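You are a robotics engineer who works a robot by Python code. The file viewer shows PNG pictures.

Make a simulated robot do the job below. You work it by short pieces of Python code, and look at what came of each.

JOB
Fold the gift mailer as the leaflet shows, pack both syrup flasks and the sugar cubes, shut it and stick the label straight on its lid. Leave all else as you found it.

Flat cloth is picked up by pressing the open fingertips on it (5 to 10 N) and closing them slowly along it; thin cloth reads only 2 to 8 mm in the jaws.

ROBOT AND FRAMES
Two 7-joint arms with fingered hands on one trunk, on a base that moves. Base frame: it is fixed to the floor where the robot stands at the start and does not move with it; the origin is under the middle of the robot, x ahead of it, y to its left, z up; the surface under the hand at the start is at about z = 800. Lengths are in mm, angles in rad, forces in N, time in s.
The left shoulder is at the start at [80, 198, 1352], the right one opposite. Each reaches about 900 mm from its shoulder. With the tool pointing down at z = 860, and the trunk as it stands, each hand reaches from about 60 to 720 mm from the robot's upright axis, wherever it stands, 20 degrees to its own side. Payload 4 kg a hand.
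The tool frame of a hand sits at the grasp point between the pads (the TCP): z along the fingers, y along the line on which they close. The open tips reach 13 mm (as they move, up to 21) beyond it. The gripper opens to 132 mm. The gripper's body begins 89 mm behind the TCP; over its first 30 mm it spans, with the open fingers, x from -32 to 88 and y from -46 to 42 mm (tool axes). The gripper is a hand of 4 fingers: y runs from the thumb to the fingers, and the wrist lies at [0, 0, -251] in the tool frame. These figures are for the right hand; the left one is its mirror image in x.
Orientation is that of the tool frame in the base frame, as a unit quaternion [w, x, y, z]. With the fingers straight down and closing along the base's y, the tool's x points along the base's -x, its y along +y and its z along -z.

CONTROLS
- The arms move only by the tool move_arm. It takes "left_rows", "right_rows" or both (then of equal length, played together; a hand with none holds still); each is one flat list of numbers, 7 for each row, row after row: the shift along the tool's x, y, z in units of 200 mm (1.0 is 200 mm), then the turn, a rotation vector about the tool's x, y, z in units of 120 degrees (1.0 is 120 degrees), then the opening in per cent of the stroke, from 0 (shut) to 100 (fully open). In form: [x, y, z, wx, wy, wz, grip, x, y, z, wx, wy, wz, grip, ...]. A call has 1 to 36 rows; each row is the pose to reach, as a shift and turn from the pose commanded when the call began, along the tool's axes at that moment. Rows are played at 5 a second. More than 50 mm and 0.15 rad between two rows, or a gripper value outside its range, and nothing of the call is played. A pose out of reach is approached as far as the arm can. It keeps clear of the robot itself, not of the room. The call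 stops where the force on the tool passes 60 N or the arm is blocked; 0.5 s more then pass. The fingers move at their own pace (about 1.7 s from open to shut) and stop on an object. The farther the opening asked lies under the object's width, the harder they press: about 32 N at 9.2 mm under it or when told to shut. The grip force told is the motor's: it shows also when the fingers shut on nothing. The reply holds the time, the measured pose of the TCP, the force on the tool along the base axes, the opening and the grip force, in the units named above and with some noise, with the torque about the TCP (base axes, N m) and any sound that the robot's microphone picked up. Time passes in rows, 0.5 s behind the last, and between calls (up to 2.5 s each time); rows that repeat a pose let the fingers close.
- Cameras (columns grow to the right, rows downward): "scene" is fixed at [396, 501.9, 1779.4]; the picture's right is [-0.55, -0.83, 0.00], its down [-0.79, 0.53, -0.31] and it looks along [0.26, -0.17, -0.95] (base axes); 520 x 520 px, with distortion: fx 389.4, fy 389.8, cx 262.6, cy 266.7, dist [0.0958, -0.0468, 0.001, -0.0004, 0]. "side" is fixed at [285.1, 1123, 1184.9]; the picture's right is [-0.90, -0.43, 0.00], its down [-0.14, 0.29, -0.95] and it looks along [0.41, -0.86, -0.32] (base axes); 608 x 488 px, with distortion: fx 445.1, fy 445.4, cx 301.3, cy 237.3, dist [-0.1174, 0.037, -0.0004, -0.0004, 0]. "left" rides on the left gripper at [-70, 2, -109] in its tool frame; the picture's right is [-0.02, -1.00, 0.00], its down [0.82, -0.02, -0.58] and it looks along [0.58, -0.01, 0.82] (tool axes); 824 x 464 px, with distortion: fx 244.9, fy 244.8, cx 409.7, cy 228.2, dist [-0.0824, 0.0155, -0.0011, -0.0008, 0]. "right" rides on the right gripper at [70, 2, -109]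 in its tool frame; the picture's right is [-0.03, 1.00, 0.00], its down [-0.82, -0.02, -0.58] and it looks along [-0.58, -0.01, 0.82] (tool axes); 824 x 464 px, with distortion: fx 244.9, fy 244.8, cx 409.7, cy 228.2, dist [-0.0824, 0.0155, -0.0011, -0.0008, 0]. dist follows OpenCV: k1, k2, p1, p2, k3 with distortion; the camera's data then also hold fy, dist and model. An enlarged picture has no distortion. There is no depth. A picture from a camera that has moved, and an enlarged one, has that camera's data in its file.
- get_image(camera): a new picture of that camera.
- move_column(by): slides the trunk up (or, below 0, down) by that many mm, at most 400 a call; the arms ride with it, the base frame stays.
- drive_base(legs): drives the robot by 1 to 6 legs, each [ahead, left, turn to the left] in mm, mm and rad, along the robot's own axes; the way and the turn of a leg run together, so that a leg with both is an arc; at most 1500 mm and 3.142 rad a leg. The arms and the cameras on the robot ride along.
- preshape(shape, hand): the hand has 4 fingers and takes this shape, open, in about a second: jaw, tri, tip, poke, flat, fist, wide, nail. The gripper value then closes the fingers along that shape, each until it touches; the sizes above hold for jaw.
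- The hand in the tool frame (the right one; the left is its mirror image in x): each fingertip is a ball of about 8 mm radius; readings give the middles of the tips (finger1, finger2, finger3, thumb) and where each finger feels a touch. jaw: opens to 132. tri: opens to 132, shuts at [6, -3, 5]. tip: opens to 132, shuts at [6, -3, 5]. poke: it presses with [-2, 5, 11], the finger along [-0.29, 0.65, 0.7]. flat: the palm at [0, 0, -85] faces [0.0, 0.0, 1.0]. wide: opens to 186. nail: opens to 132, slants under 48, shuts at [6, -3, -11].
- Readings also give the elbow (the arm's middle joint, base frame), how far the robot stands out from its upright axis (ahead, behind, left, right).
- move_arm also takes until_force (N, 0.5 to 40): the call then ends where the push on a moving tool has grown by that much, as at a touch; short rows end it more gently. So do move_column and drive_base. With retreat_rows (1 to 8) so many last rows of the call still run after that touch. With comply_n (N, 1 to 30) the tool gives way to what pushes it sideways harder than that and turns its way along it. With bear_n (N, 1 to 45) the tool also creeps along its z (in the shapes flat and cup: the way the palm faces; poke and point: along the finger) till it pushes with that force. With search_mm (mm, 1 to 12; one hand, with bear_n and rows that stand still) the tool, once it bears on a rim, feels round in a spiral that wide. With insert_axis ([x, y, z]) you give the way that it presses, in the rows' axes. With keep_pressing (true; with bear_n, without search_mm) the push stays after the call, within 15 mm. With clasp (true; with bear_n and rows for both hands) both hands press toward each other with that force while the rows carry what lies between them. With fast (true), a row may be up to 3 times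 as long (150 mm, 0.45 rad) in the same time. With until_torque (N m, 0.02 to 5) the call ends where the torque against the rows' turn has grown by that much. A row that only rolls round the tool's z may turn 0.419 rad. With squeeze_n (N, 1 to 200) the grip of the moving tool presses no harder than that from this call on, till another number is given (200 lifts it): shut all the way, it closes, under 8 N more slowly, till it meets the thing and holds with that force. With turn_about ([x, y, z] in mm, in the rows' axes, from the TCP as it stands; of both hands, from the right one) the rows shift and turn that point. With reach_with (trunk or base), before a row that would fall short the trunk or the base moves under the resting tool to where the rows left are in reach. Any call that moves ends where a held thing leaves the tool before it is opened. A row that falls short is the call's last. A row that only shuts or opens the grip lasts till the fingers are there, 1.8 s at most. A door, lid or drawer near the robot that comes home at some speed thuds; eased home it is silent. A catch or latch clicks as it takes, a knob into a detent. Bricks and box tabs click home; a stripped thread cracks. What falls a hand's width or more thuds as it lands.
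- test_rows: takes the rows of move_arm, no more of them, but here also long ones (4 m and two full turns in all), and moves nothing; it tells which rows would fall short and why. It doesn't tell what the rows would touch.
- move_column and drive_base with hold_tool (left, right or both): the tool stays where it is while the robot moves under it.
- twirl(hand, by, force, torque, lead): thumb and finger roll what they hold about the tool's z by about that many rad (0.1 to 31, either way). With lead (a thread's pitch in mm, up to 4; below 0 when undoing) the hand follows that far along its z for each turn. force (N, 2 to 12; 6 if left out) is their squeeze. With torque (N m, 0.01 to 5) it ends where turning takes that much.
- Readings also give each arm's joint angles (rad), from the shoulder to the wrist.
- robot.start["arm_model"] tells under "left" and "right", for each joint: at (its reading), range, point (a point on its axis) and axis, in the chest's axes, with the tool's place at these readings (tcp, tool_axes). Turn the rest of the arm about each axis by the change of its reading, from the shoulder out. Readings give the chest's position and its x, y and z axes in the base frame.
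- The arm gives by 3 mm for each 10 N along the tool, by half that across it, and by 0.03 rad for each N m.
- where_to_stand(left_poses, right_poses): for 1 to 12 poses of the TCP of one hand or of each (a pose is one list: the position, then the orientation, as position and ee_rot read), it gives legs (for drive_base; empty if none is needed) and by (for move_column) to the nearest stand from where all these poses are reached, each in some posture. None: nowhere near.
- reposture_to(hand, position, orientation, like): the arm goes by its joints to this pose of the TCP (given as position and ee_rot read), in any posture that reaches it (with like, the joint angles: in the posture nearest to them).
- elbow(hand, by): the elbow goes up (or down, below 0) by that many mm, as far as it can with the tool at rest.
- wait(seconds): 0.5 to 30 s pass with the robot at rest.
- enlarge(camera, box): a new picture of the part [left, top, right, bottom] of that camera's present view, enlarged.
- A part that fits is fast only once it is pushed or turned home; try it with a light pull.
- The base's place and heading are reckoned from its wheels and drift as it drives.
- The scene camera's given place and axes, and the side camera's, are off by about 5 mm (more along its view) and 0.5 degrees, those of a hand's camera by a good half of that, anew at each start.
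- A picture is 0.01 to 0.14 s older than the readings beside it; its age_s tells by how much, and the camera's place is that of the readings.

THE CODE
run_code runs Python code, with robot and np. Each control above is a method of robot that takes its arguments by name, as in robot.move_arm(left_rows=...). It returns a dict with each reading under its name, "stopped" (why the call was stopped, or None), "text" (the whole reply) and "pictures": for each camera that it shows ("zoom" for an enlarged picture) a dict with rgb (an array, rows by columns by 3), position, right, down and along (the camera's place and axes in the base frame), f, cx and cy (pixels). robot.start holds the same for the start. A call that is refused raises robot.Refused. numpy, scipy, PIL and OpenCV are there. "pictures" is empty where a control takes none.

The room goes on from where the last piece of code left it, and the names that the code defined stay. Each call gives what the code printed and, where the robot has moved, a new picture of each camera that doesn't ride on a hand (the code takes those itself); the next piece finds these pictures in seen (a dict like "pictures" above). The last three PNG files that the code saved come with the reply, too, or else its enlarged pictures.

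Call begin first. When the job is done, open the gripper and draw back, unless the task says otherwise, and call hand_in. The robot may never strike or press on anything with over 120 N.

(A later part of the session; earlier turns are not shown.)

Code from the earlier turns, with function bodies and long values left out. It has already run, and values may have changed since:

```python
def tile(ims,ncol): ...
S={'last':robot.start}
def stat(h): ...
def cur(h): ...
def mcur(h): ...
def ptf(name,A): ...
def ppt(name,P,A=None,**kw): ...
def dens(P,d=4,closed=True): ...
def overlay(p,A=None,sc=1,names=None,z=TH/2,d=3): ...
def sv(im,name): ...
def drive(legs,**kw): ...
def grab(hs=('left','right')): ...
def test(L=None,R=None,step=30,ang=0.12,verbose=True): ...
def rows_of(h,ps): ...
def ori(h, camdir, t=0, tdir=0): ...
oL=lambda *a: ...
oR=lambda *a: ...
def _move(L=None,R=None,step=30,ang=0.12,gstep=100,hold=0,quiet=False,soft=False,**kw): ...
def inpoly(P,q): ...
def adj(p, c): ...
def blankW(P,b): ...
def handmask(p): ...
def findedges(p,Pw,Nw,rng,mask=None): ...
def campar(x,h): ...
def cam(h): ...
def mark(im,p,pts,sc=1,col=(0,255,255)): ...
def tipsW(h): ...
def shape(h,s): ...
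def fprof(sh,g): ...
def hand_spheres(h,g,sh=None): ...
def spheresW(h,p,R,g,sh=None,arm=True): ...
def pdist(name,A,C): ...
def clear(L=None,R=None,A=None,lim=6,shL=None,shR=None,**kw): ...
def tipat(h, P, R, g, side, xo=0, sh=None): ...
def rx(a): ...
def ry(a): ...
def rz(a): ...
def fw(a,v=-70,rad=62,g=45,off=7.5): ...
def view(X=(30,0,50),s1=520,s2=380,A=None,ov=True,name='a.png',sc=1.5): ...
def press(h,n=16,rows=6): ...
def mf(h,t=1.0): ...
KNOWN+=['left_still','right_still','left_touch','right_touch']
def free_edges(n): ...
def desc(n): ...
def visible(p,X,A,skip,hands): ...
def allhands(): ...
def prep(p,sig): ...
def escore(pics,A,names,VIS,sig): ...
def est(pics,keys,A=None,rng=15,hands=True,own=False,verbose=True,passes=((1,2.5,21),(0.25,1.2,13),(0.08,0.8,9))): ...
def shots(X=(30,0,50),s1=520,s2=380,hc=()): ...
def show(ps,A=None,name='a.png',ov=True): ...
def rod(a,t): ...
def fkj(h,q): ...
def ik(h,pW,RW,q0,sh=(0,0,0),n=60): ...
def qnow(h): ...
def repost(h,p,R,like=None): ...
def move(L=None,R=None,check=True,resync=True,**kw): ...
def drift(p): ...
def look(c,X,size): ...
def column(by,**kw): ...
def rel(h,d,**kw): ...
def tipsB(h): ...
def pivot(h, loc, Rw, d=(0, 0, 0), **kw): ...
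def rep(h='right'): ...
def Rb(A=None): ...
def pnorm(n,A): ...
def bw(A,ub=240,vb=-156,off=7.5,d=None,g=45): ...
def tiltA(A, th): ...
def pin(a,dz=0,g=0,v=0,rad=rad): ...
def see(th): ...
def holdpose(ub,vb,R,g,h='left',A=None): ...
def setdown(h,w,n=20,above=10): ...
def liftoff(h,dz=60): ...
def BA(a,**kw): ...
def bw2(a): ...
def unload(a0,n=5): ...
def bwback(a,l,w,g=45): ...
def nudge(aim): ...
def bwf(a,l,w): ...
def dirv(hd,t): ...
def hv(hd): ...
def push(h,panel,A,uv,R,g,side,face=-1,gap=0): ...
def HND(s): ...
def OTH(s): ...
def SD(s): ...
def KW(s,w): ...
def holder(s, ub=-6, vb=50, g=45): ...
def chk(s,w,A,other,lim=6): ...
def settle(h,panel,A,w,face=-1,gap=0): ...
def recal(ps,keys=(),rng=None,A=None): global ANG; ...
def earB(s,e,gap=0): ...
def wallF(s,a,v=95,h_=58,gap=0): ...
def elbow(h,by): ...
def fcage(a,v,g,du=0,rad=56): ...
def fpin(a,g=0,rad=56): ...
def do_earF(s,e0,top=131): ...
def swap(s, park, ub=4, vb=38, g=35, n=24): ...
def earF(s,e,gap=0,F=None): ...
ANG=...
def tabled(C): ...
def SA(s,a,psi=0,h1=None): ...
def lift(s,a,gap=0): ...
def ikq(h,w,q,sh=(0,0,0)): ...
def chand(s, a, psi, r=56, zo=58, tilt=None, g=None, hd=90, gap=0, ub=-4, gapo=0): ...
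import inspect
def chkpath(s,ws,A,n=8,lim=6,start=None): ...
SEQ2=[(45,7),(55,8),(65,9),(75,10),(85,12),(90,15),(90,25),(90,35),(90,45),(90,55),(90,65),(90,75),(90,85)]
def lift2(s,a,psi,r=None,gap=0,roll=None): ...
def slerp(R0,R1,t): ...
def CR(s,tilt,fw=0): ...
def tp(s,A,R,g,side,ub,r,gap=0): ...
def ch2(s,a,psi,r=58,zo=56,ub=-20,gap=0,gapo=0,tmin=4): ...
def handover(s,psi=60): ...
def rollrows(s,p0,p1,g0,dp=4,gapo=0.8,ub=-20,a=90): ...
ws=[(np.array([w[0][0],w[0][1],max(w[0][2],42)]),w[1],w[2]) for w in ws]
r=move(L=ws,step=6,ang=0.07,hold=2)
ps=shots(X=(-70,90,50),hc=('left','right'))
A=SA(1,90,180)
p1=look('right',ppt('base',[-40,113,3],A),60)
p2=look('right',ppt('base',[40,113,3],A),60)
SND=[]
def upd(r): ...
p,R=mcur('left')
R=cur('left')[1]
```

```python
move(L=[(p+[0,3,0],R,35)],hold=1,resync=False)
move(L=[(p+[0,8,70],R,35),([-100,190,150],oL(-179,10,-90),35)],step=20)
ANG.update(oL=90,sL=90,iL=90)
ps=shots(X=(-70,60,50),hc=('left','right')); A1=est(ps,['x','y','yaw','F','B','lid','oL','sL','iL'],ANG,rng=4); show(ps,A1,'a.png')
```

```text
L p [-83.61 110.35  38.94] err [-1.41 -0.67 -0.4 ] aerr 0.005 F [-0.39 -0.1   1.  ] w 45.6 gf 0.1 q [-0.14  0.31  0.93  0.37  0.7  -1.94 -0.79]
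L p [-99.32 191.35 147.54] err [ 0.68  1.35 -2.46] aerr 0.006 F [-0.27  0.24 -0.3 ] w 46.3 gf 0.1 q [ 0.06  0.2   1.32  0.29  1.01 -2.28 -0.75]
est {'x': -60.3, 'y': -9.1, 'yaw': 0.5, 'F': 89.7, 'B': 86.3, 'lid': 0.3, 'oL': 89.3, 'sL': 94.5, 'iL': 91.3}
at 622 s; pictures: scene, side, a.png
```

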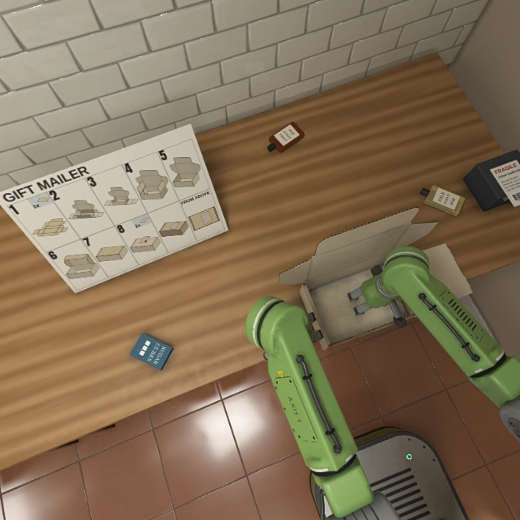

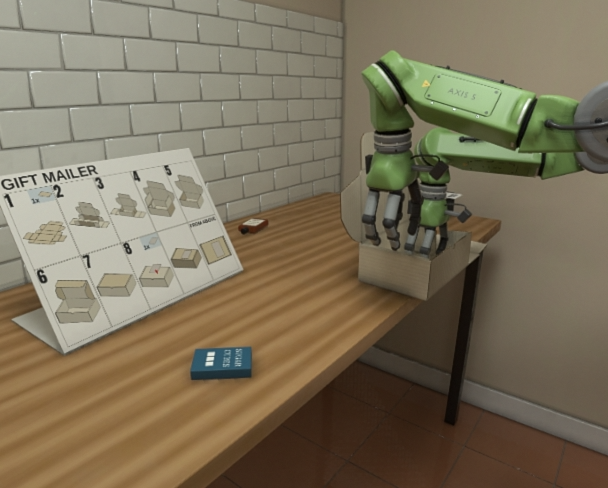

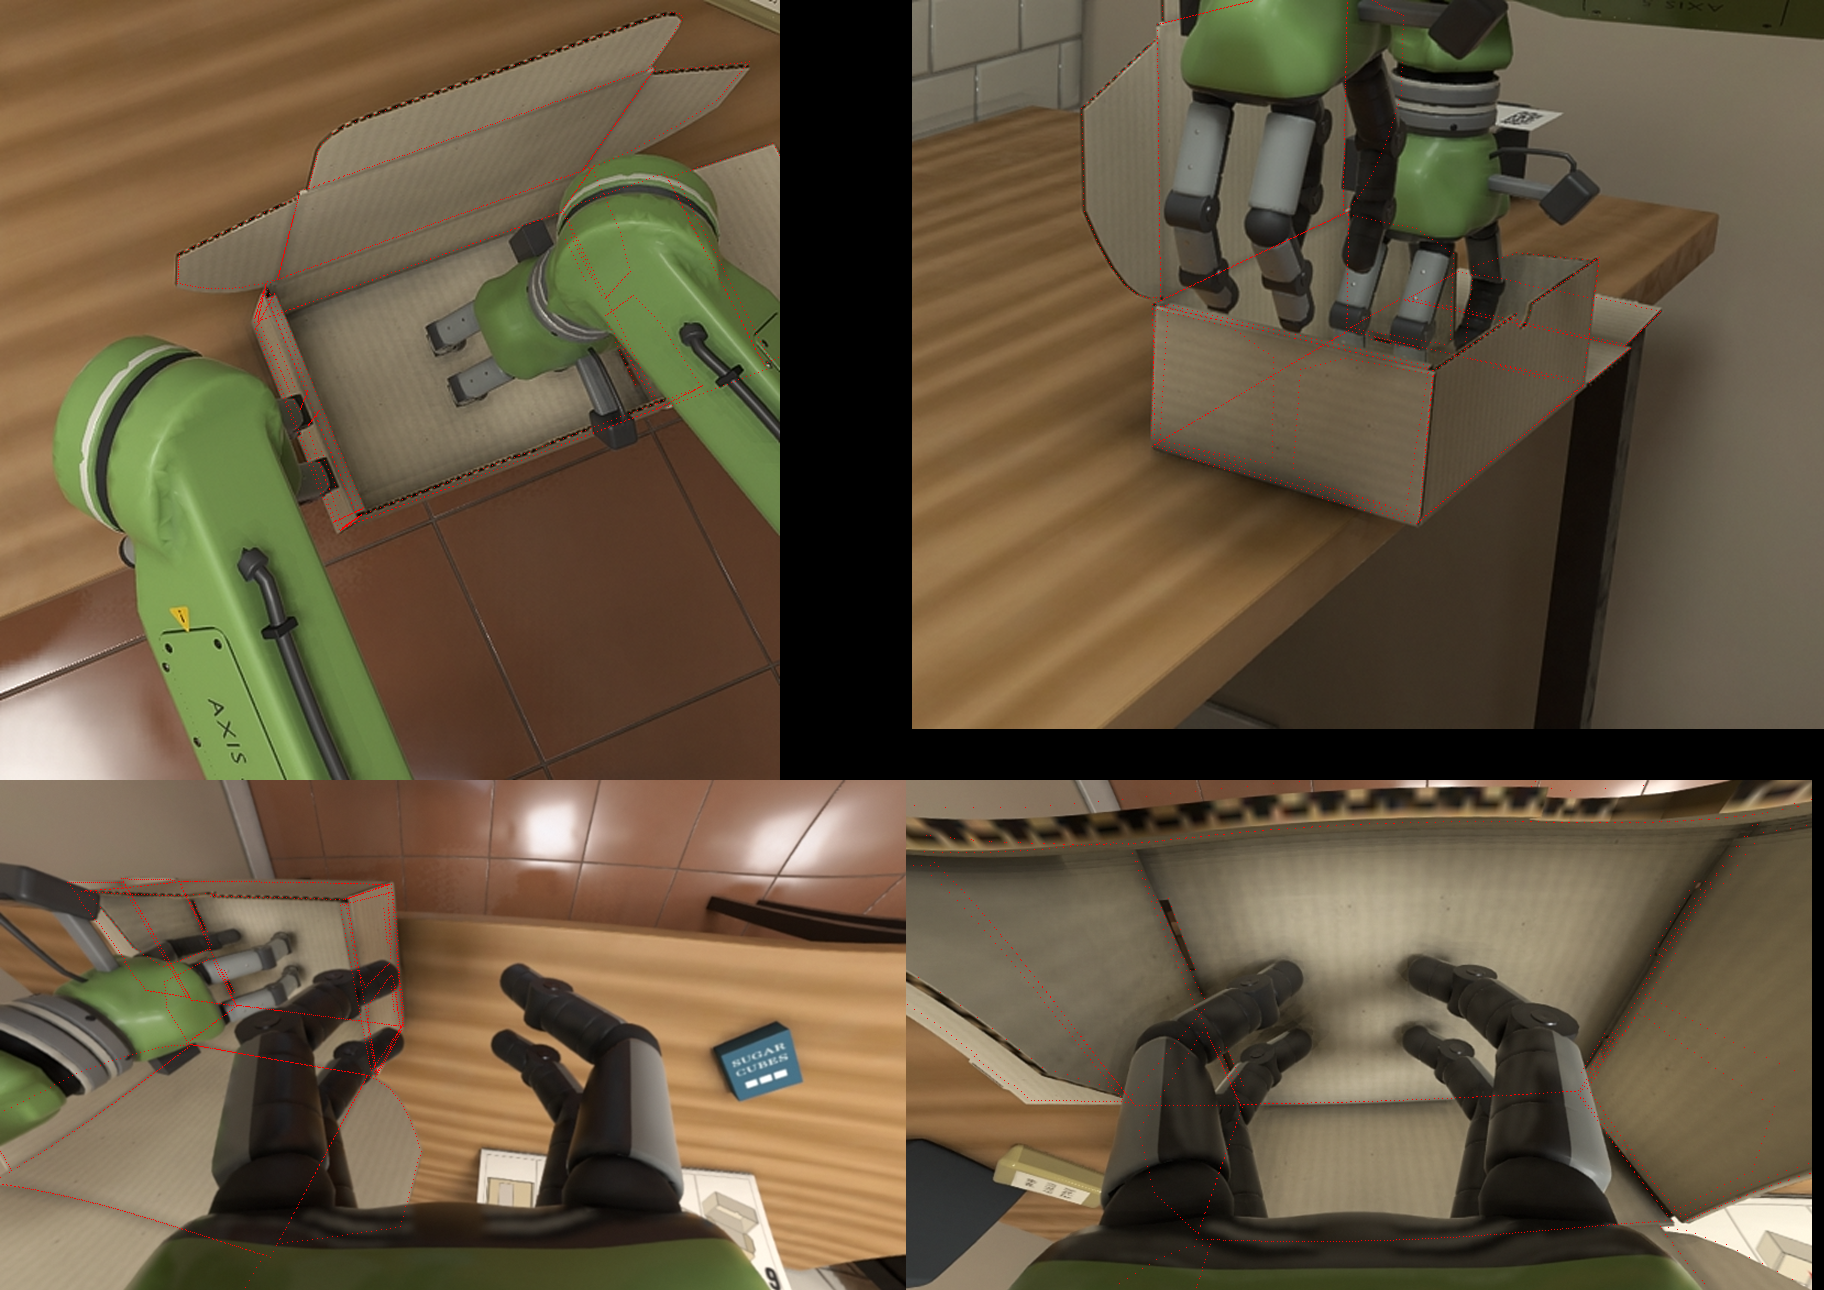

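```python
ANG.update(x=-60.3,y=-8.5,F=89.7,B=86.3,eFL=90,eBL=90)
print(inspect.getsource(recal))
liftoff('right',125)
move(R=[([-85,-200,140],oR(130),None),([-125,-225,131],oR(80,15,70),40)])
drive([[0,-25,0]],hold_tool='both')
ps=shots(X=(-60,0,50),hc=('left','right')); A1=recal(ps,['x','y','yaw','F','B','lid'],rng=4); show(ps,ANG,'a.png'); print(ANG)
```

```text
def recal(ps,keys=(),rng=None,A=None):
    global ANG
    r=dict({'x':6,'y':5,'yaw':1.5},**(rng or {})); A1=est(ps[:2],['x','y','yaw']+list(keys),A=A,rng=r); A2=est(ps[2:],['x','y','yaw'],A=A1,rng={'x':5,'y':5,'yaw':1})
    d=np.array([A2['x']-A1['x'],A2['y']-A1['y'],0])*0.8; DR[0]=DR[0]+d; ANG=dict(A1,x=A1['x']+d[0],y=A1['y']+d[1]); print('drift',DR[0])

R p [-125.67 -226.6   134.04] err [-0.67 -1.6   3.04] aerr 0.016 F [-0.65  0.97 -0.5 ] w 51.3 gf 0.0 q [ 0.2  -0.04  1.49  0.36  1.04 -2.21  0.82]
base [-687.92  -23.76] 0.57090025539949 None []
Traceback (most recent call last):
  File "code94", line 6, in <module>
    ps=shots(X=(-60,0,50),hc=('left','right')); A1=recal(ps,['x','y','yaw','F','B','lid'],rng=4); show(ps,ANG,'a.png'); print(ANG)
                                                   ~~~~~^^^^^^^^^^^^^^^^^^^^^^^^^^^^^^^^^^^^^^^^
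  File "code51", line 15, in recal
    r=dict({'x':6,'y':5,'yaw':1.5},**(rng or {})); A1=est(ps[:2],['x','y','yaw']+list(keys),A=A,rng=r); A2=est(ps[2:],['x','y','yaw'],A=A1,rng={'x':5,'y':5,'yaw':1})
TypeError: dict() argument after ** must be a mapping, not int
at 630 s; pictures: scene, side, 1037_zoom.png, 1038_zoom.png
```

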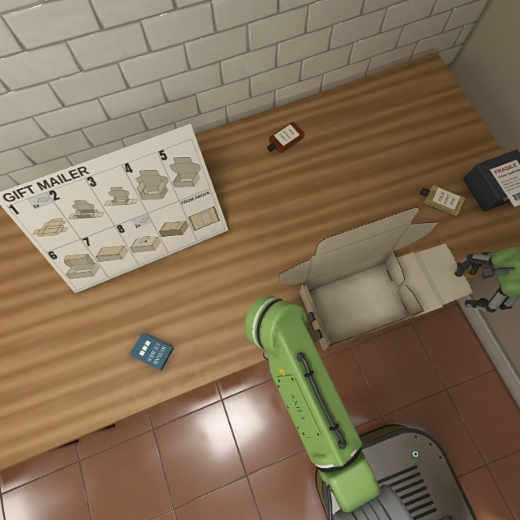

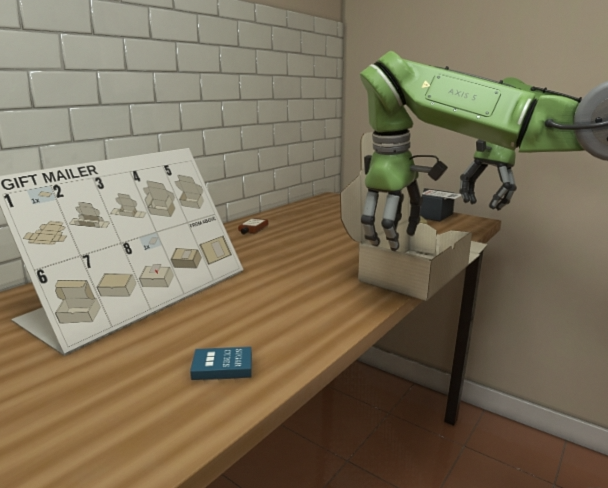

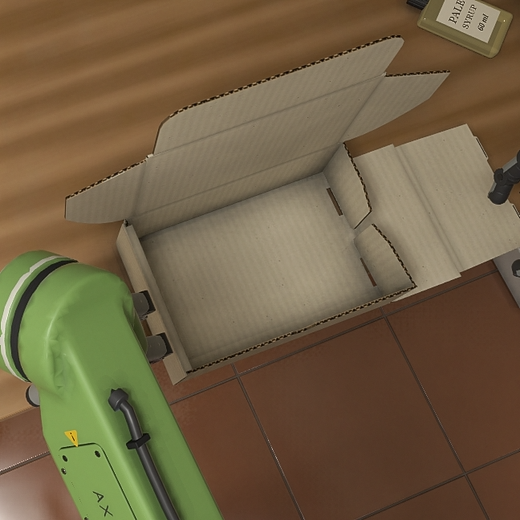

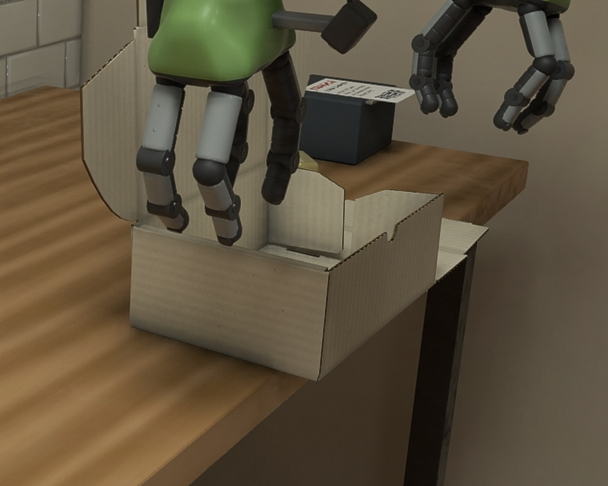

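```python
recal(ps,['F','B','lid','eFR','eBR'],rng={'F':3,'B':3,'lid':3,'eFR':5,'eBR':5}); print({k:round(v,1) for k,v in ANG.items()})
H=holder(1,0,38,35); print(H[0],clear(L=H,A=ANG))
print(chkpath(1,[(H[0]+[-5,0,125],H[1],35),(H[0]+[0,0,10],H[1],35)],ANG))
move(L=[(H[0]+[-5,0,125],H[1],35)]); setdown('left',H,20)
ps=shots(X=(-60,-100,50),hc=('left','right')); show(ps,ANG,'a.png')
```

```text
est {'x': -61.4, 'y': -8.3, 'yaw': 0.4, 'F': 92.1, 'B': 86.5, 'lid': -0.3, 'eFR': 94.3, 'eBR': 92.0}
est {'x': -60.8, 'y': -8.8, 'yaw': 0.2}
drift [ 2.39 -2.1  -0.1 ]
{'F': 92.1, 'B': 86.5, 'eFL': 90, 'eFR': 94.3, 'eBL': 90, 'eBR': 92.0, 'oL': 90, 'sL': 90, 'iL': 90, 'oR': 0.0, 'sR': 0.0, 'iR': 0.0, 'lid': -0.3, 'wL': 0.0, 'wR': 4.4, 'T': 0.0, 'x': np.float64(-60.9), 'y': np.float64(-8.7), 'yaw': 0.4, 'z': 0.0, 'pitch': 0.0, 'roll': 0.0}
[-61.17  29.31  15.79] ['L.dist+-base 5', 'L.dist--base 5', 'L.tip+-base 0', 'L.tip--base 0', 'L.tip+-table 3', 'L.tip--table 3']
{}
L p [-68.12  28.97 143.34] err [-1.95 -0.33  2.56] aerr 0.004 F [-0.   -0.41  0.2 ] w 46.3 gf 0.1 q [-0.27  0.51  1.04  0.19  0.75 -2.15 -0.54]
L p [-61.52  29.38  15.14] err [0. 0. 0.] aerr 0.000 F [-8.05  0.87 20.8 ] w 45.6 gf 0.1 q [-0.26  0.6   0.61  0.26  0.55 -1.77 -0.74]
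at 636 s; pictures: scene, side, a.png
```

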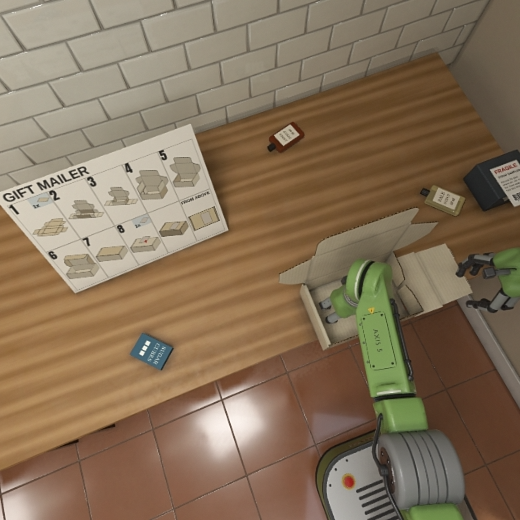

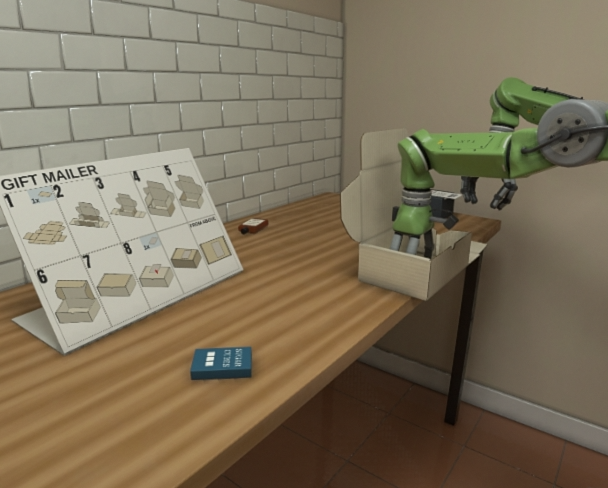

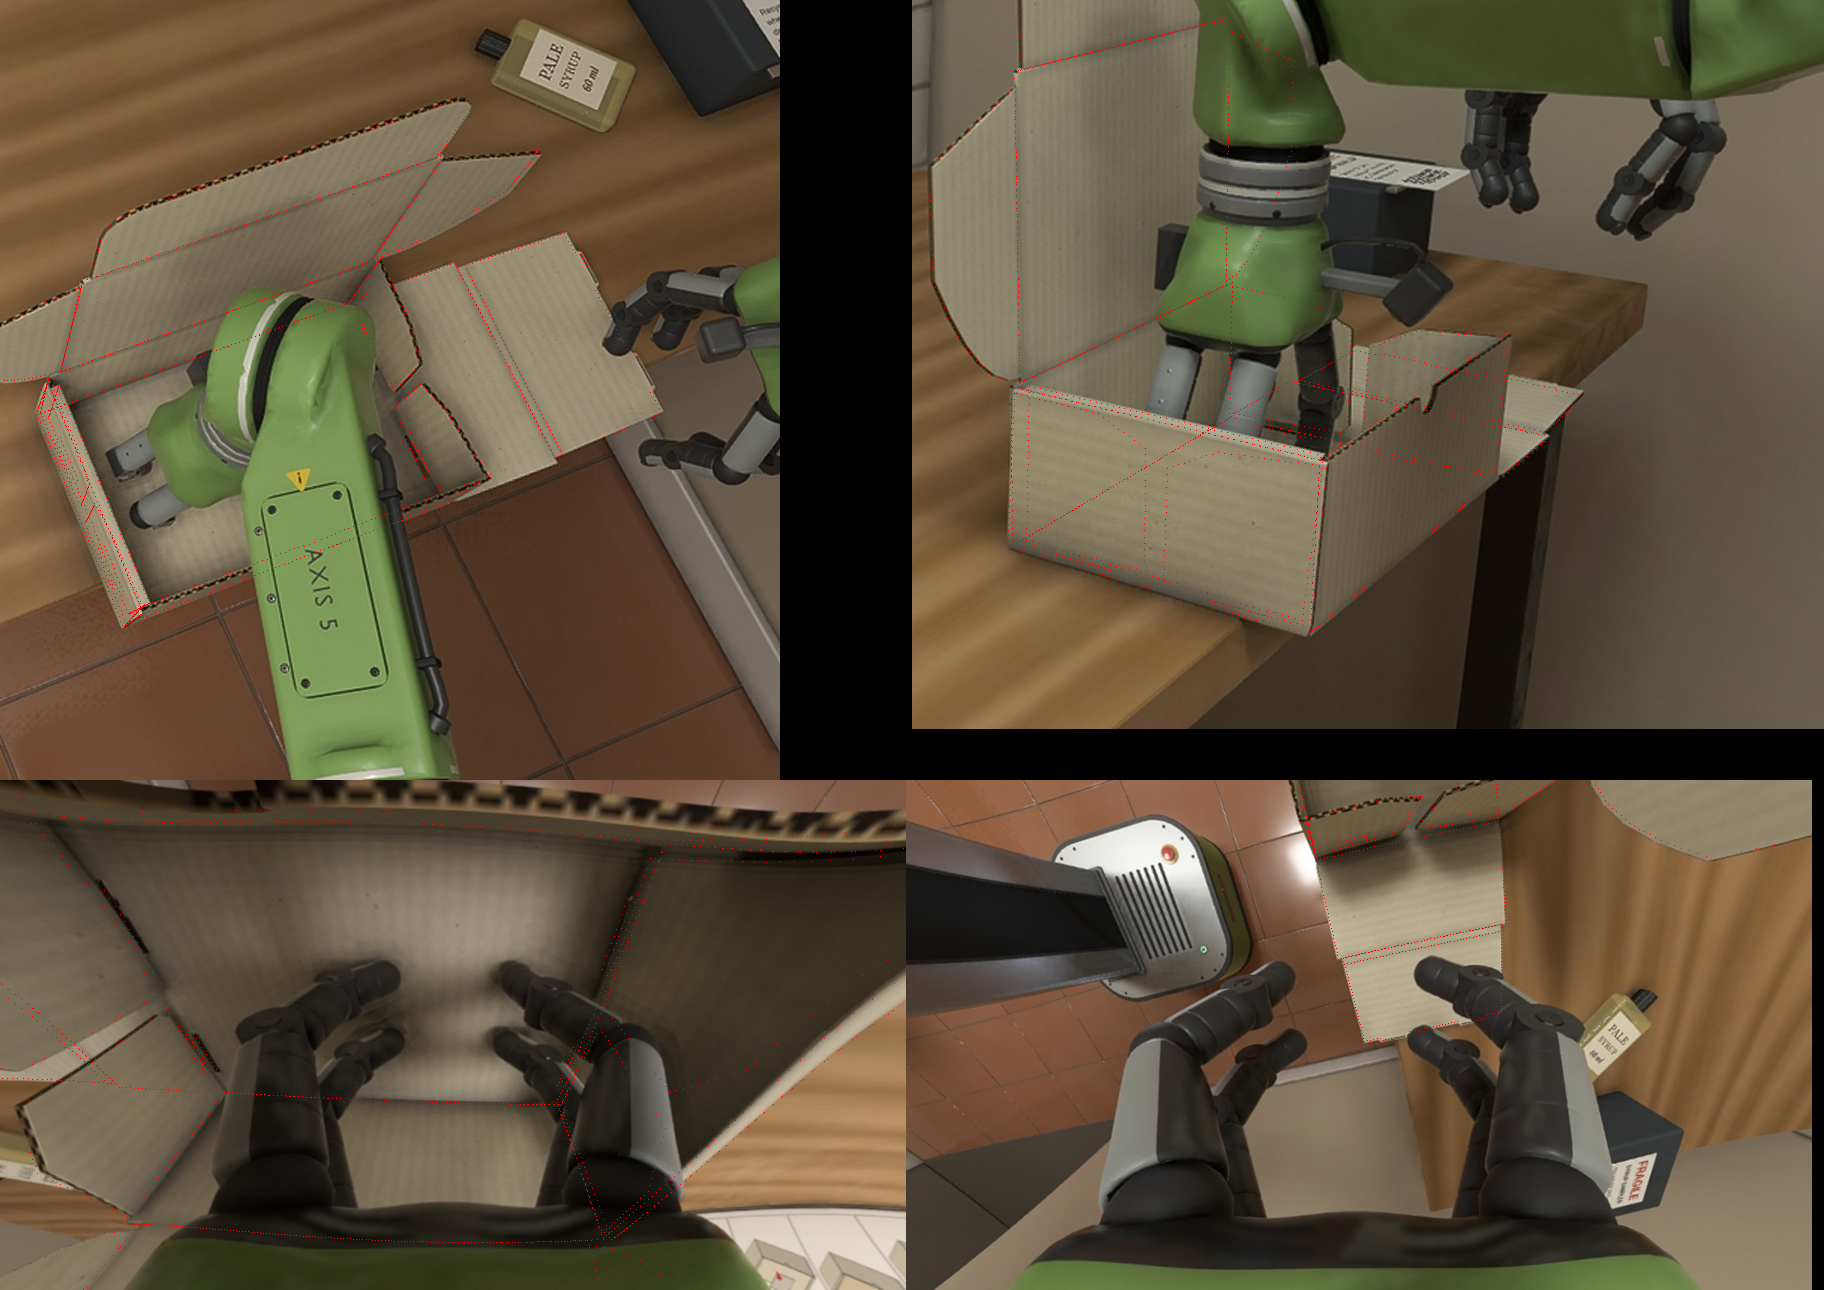

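```python
s=-1
w,A=lift(s,-9); pre=(w[0]+[-38,0,0],w[1],40); mid=(np.array([-152,w[0][1]-3,85.]),w[1],40)
print(chkpath(s,[mid,pre,w],ANG))
r=move(R=[mid],step=12,ang=0.07); r=move(R=[pre],step=10)
r=move(R=[w],step=10)
r=move(R=[lift(s,a)[0] for a in (-4,0,5,10,15,20)],step=8,ang=0.06); print(mf('right'))
r=move(R=[lift(s,a)[0] for a in (25,30,35,40)],step=8,ang=0.06); print(mf('right'))
ps=shots(X=(-80,-170,50),hc=('right',)); A1=est(ps,['oR','sR','iR'],lift(s,40)[1],rng=15); show(ps,A1,'a.png'); stat('left')
for a,psi in SEQ2[:10]+[(90,60)]:
    w,A=lift2(s,a,psi); print(a,psi,[c for c in chk(s,w,A,cur('left')) if 'iR' not in c and 'sR' not in c])
```

```text
{}
R p [-149.93 -236.38   83.24] err [ 2.07  0.53 -1.76] aerr 0.002 F [-0.85 -0.32  0.6 ] w 51.4 gf 0.1 q [ 0.07 -0.9   1.15  1.4   0.3  -0.82  0.1 ]
R p [-143.94 -233.95    5.14] err [ 1.95 -0.05  1.18] aerr 0.002 F [-0.56 -0.24  0.8 ] w 51.4 gf 0.0 q [ 0.06 -0.76  0.98  1.23  0.26 -0.59  0.02]
R p [-109.28 -232.82    2.94] err [-1.39  1.09 -1.02] aerr 0.002 F [ 0.22 -0.87 -0.2 ] w 51.4 gf 0.0 q [ 0.05 -0.62  0.96  1.13  0.24 -0.6   0.05]
R p [-103.87 -227.24   60.74] err [ 0.29 -1.38 -0.03] aerr 0.004 F [-1.58 -1.12 -1.8 ] w 52.2 gf 0.0 q [-0.09 -0.67  0.98  1.26 -0.27 -0.65  0.33]
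[-1.04  0.04 -1.46]
R p [-102.29 -200.56   90.64] err [-0.56  0.9  -0.65] aerr 0.002 F [-0.1  -0.02 -1.6 ] w 51.0 gf 0.1 q [-0.26 -0.62  0.89  1.33 -0.68 -0.73  0.52]
[-0.45 -0.51 -1.04]
est {'oR': 41.8, 'sR': -0.2, 'iR': 4.0}
L p [-60.02  28.73  16.14] err [ 1.5  -0.66  1.  ] aerr 0.005 F [-0.61  0.36 19.9 ] w 47.0 gf 0.0 q [-0.26  0.61  0.61  0.26  0.55 -1.76 -0.74]
45 7 ['R.dist--oR 5', 'R.mid--oR 5', 'R.tip--oR 5']
55 8 []
65 9 []
75 10 []
85 12 []
90 15 []
90 25 []
90 35 []
90 45 []
90 55 ['HANDS body-tip+ 28']
90 60 ['HANDS cam-mid+ 27']
at 650 s; pictures: scene, side, a.png
```

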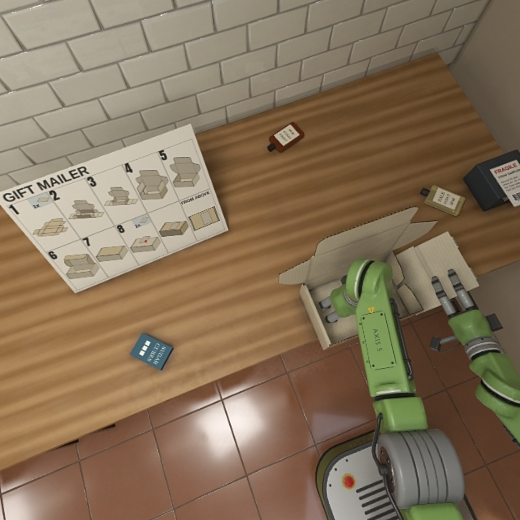

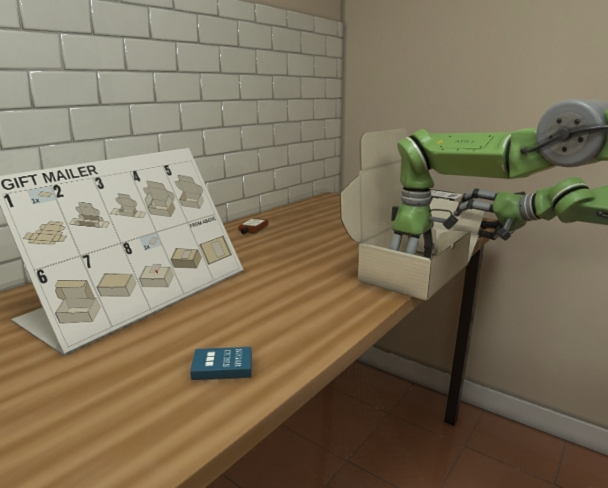

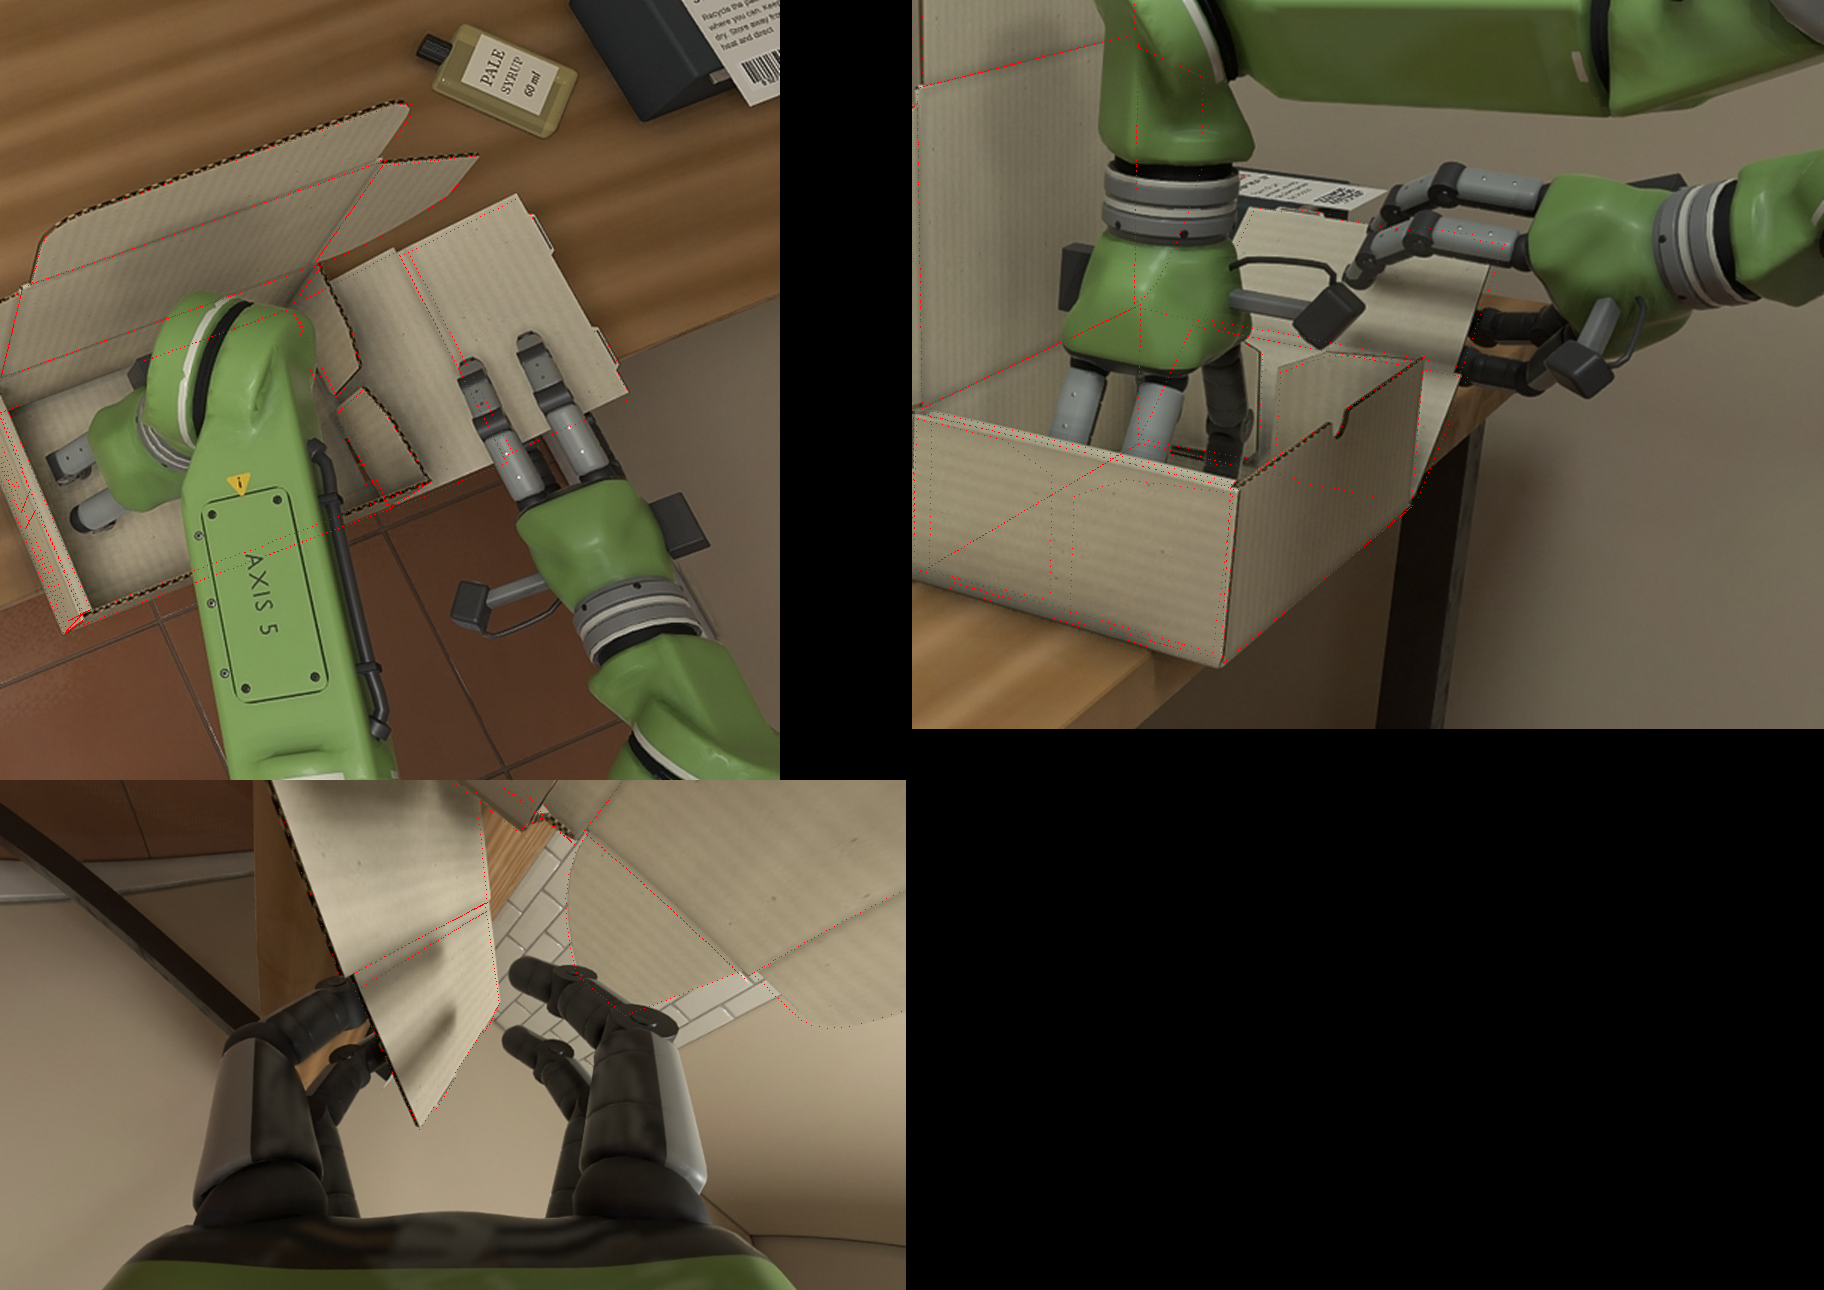

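```python
r=move(R=[lift2(s,a,p)[0] for a,p in SEQ2[:4]],step=8,ang=0.06); print(mf('right'))
r=move(R=[lift2(s,a,p)[0] for a,p in SEQ2[4:7]],step=6,ang=0.06); f=mf('right'); print(f)
assert np.linalg.norm(f)<7
r=move(R=[lift2(s,90,p)[0] for p in (35,45,55,60)],step=6,ang=0.05); f=mf('right'); print(f)
assert np.linalg.norm(f)<7
HO,Ah=handover(s)
print([c for w in HO for c in chk(s,w,Ah,cur('left'),4) if 'iR' not in c])
r=move(R=HO[:8],step=8,ang=0.06); print(mf('right'))
ps=shots(X=(-70,-90,70),hc=('right',)); A1=est(ps,['oR','sR','iR'],SA(s,90,60),rng=15); show(ps,A1,'a.png'); stat('left')
```

```text
R p [-105.1  -144.78  136.74] err [-0.52 -1.6  -0.83] aerr 0.004 F [-0.87 -1.04 -0.7 ] w 52.5 gf 0.1 q [-0.39 -0.65  0.89  1.39 -0.92 -0.66  0.29]
[-0.46 -0.87 -0.38]
R p [-109.82 -104.    155.14] err [-0.8  -3.11  1.51] aerr 0.004 F [-0.   -2.06  0.3 ] w 52.6 gf 0.0 q [-0.4  -0.72  0.96  1.39 -0.88 -0.48  0.04]
[ 0.55 -2.23 -0.08]
R p [-115.3   -70.95  152.44] err [ 0.45 -2.08  2.12] aerr 0.002 F [ 0.73 -2.91  1.1 ] w 51.7 gf 0.0 q [-0.34 -0.87  1.22  1.17 -0.66 -0.15 -0.39]
[ 0.29 -1.85  1.27]
['HANDS body-tip+ 29', 'HANDS body-tip+ 30', 'HANDS body-tip+ 30', 'HANDS body-tip+ 28', 'HANDS body-tip+ 26', 'HANDS body-tip+ 23']
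R p [-82.88 -75.32 145.04] err [ 0.48 -1.79  0.33] aerr 0.004 F [-0.61 -0.87  1.2 ] w 50.6 gf 0.0 q [ 0.06  0.29  1.16  0.17  1.44 -2.02 -0.92]
[-0.64 -1.15  1.02]
est {'oR': 90.3, 'sR': 26.1, 'iR': 30.0}
L p [-59.02  27.64  14.84] err [ 2.5  -1.75 -0.3 ] aerr 0.006 F [-1.38  0.99 19.5 ] w 47.6 gf 0.1 q [-0.26  0.6   0.61  0.27  0.55 -1.77 -0.74]
at 667 s; pictures: scene, side, a.png
```

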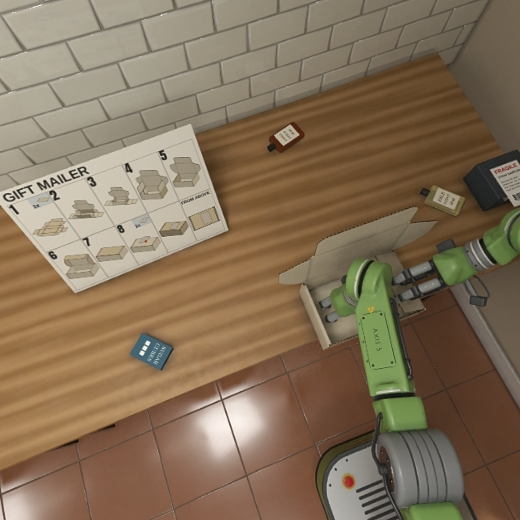

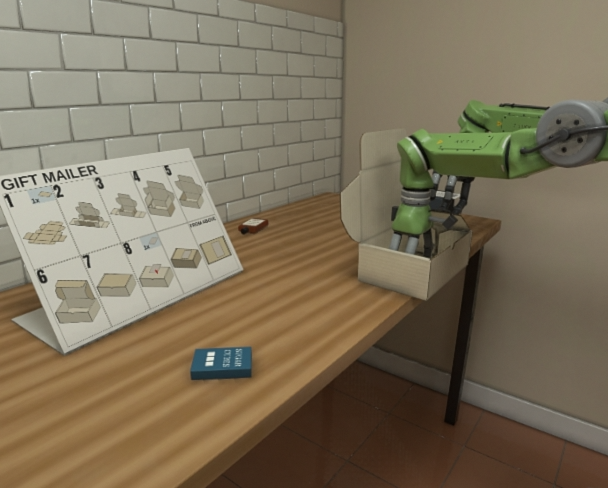

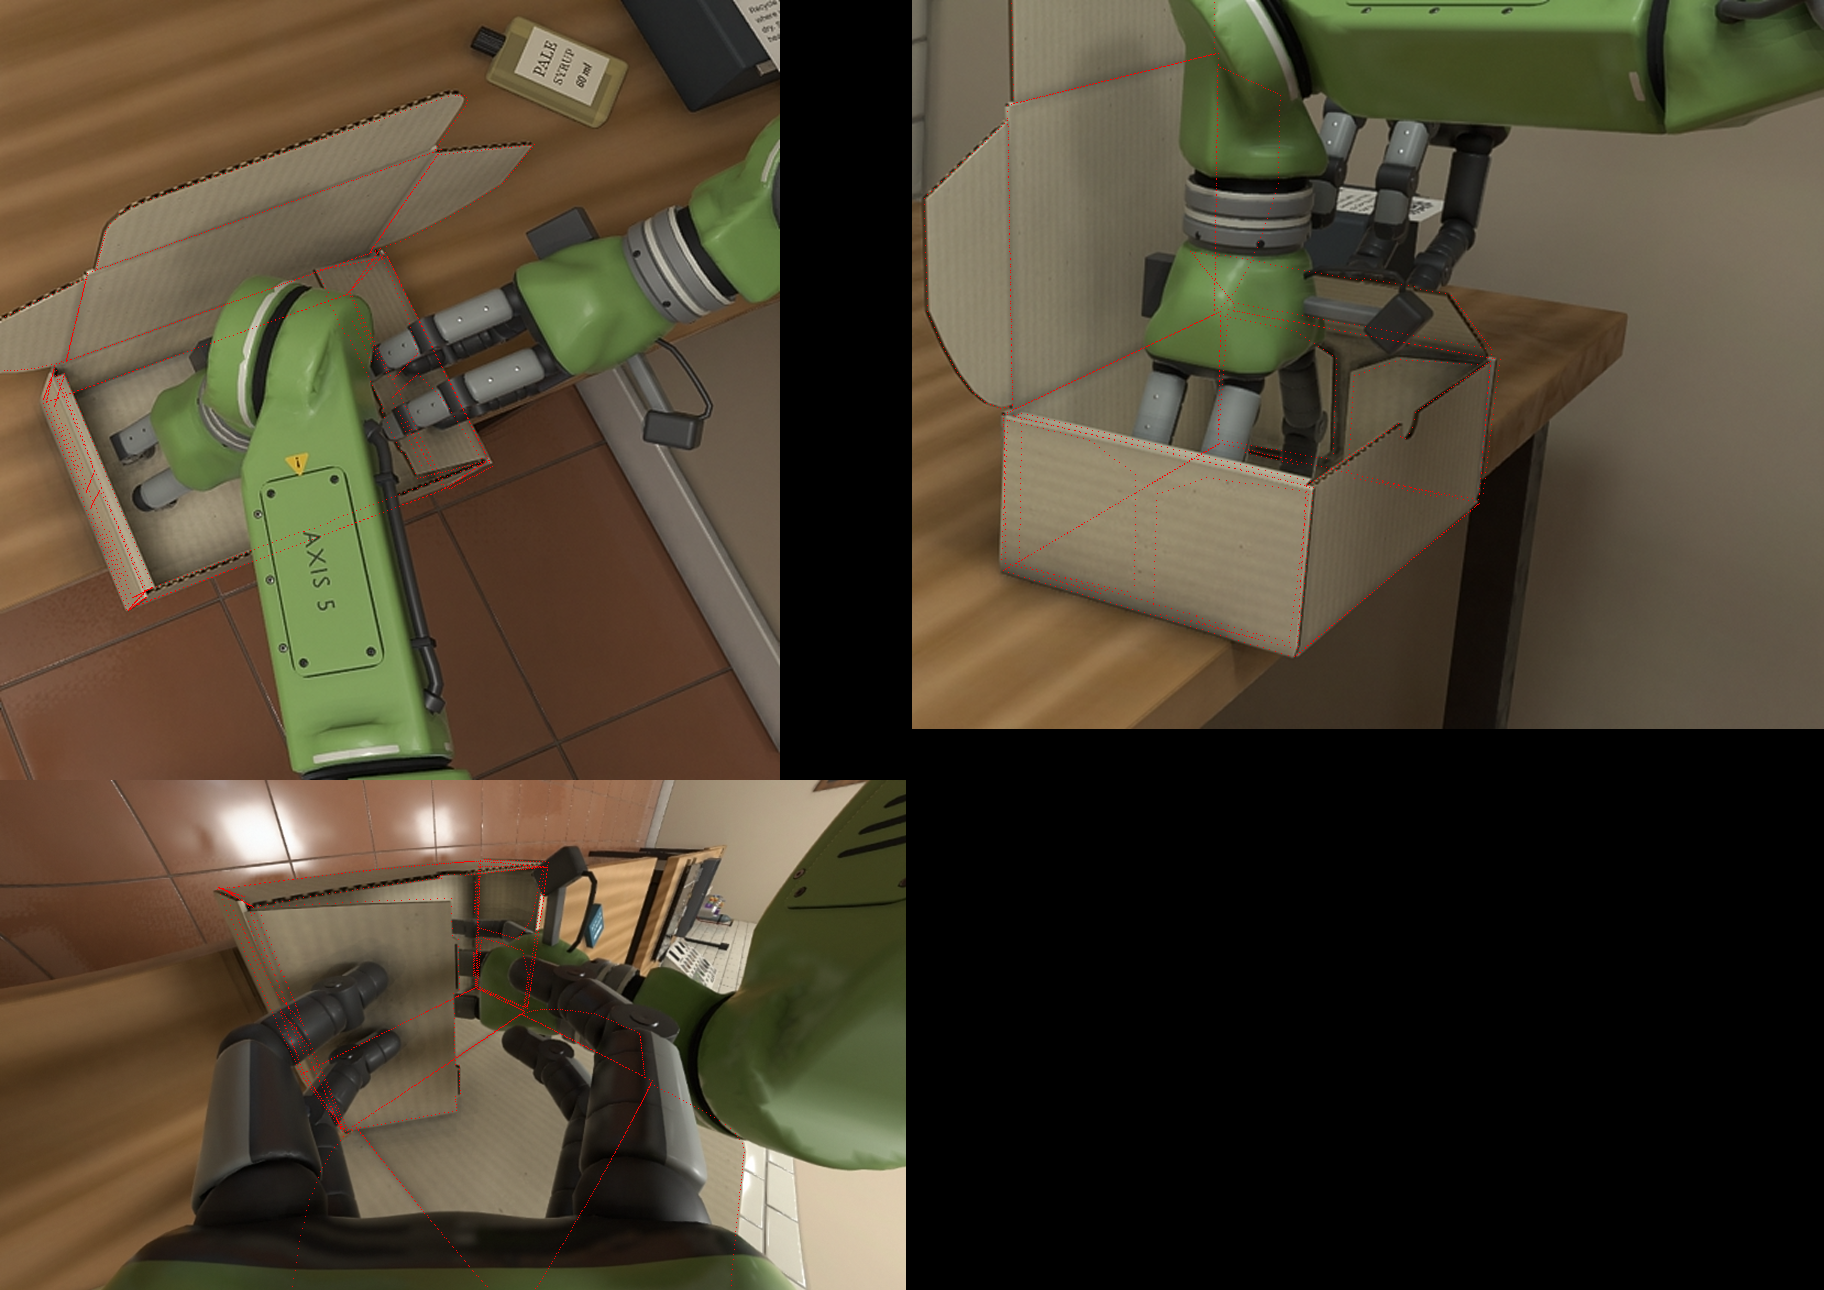

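```python
r=move(R=HO[8:14],step=5,ang=0.05,gstep=5,squeeze_n=20); print(mf('right'))
wl=ch2(s,90,60,r=59,gapo=1.5)[0]
r=move(R=HO[14:]+[wl],step=5,ang=0.05,gstep=5); print(mf('right'),S['last']['right_width'],S['last'].get('right_touch'))
ps=shots(X=(-70,-90,70),hc=('right',)); A1=est(ps,['oR','sR','iR'],SA(s,90,60),rng=15)
assert A1['oR']>85
ws=rollrows(s,60,124,cur('right')[2])
r=move(R=ws,step=6,ang=0.07); print(mf('right'),S['last']['right_width'],S['last'].get('right_touch'),S['last']['right_grip_force'])
ps=shots(X=(-70,-90,60),hc=('left','right')); A1=est(ps,['oR','sR','iR'],SA(s,90,124),rng=15); show(ps,A1,'a.png'); stat('left')
```

```text
R p [-82.95 -89.46 127.34] err [-0.66 -0.1   0.63] aerr 0.007 F [ 0.19 -1.6   0.3 ] w 5.7 gf 0.1 q [-0.01  0.28  1.18  0.21  1.2  -2.03 -0.85]
[ 0.58 -0.9   0.99]
R p [ -80.28 -114.15   94.64] err [-0.08 -0.54 -0.25] aerr 0.008 F [-0.65 -1.09 -0.1 ] w 80.9 gf 0.1 q [ 0.16  0.39  0.92  0.15  1.49 -1.98 -1.11]
[ 0.07 -0.35  1.02] 76.7 [[21.0, 47.4, 14.4], [-16.1, 47.7, 13.8], None, None]
est {'oR': 89.1, 'sR': 28.5, 'iR': 30.0}
R p [ -80.16 -105.15   65.04] err [0.08 0.07 0.14] aerr 0.005 F [ 0.02 -0.1   1.9 ] w 54.1 gf 0.1 q [-0.18  0.35  1.03  0.24  0.71 -1.95 -0.75]
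[-0.04  0.9   0.99] 53.2 [[16.4, 34.2, 14.0], [-21.1, 34.7, 13.2], None, None] 0.1
est {'oR': 94.2, 'sR': 53.6, 'iR': 62.0}
L p [-60.24  27.54  15.34] err [ 1.29 -1.84  0.2 ] aerr 0.007 F [-1.16  0.53 21.  ] w 46.4 gf 0.1 q [-0.26  0.6   0.61  0.27  0.55 -1.77 -0.74]
at 684 s; pictures: scene, side, a.png
```

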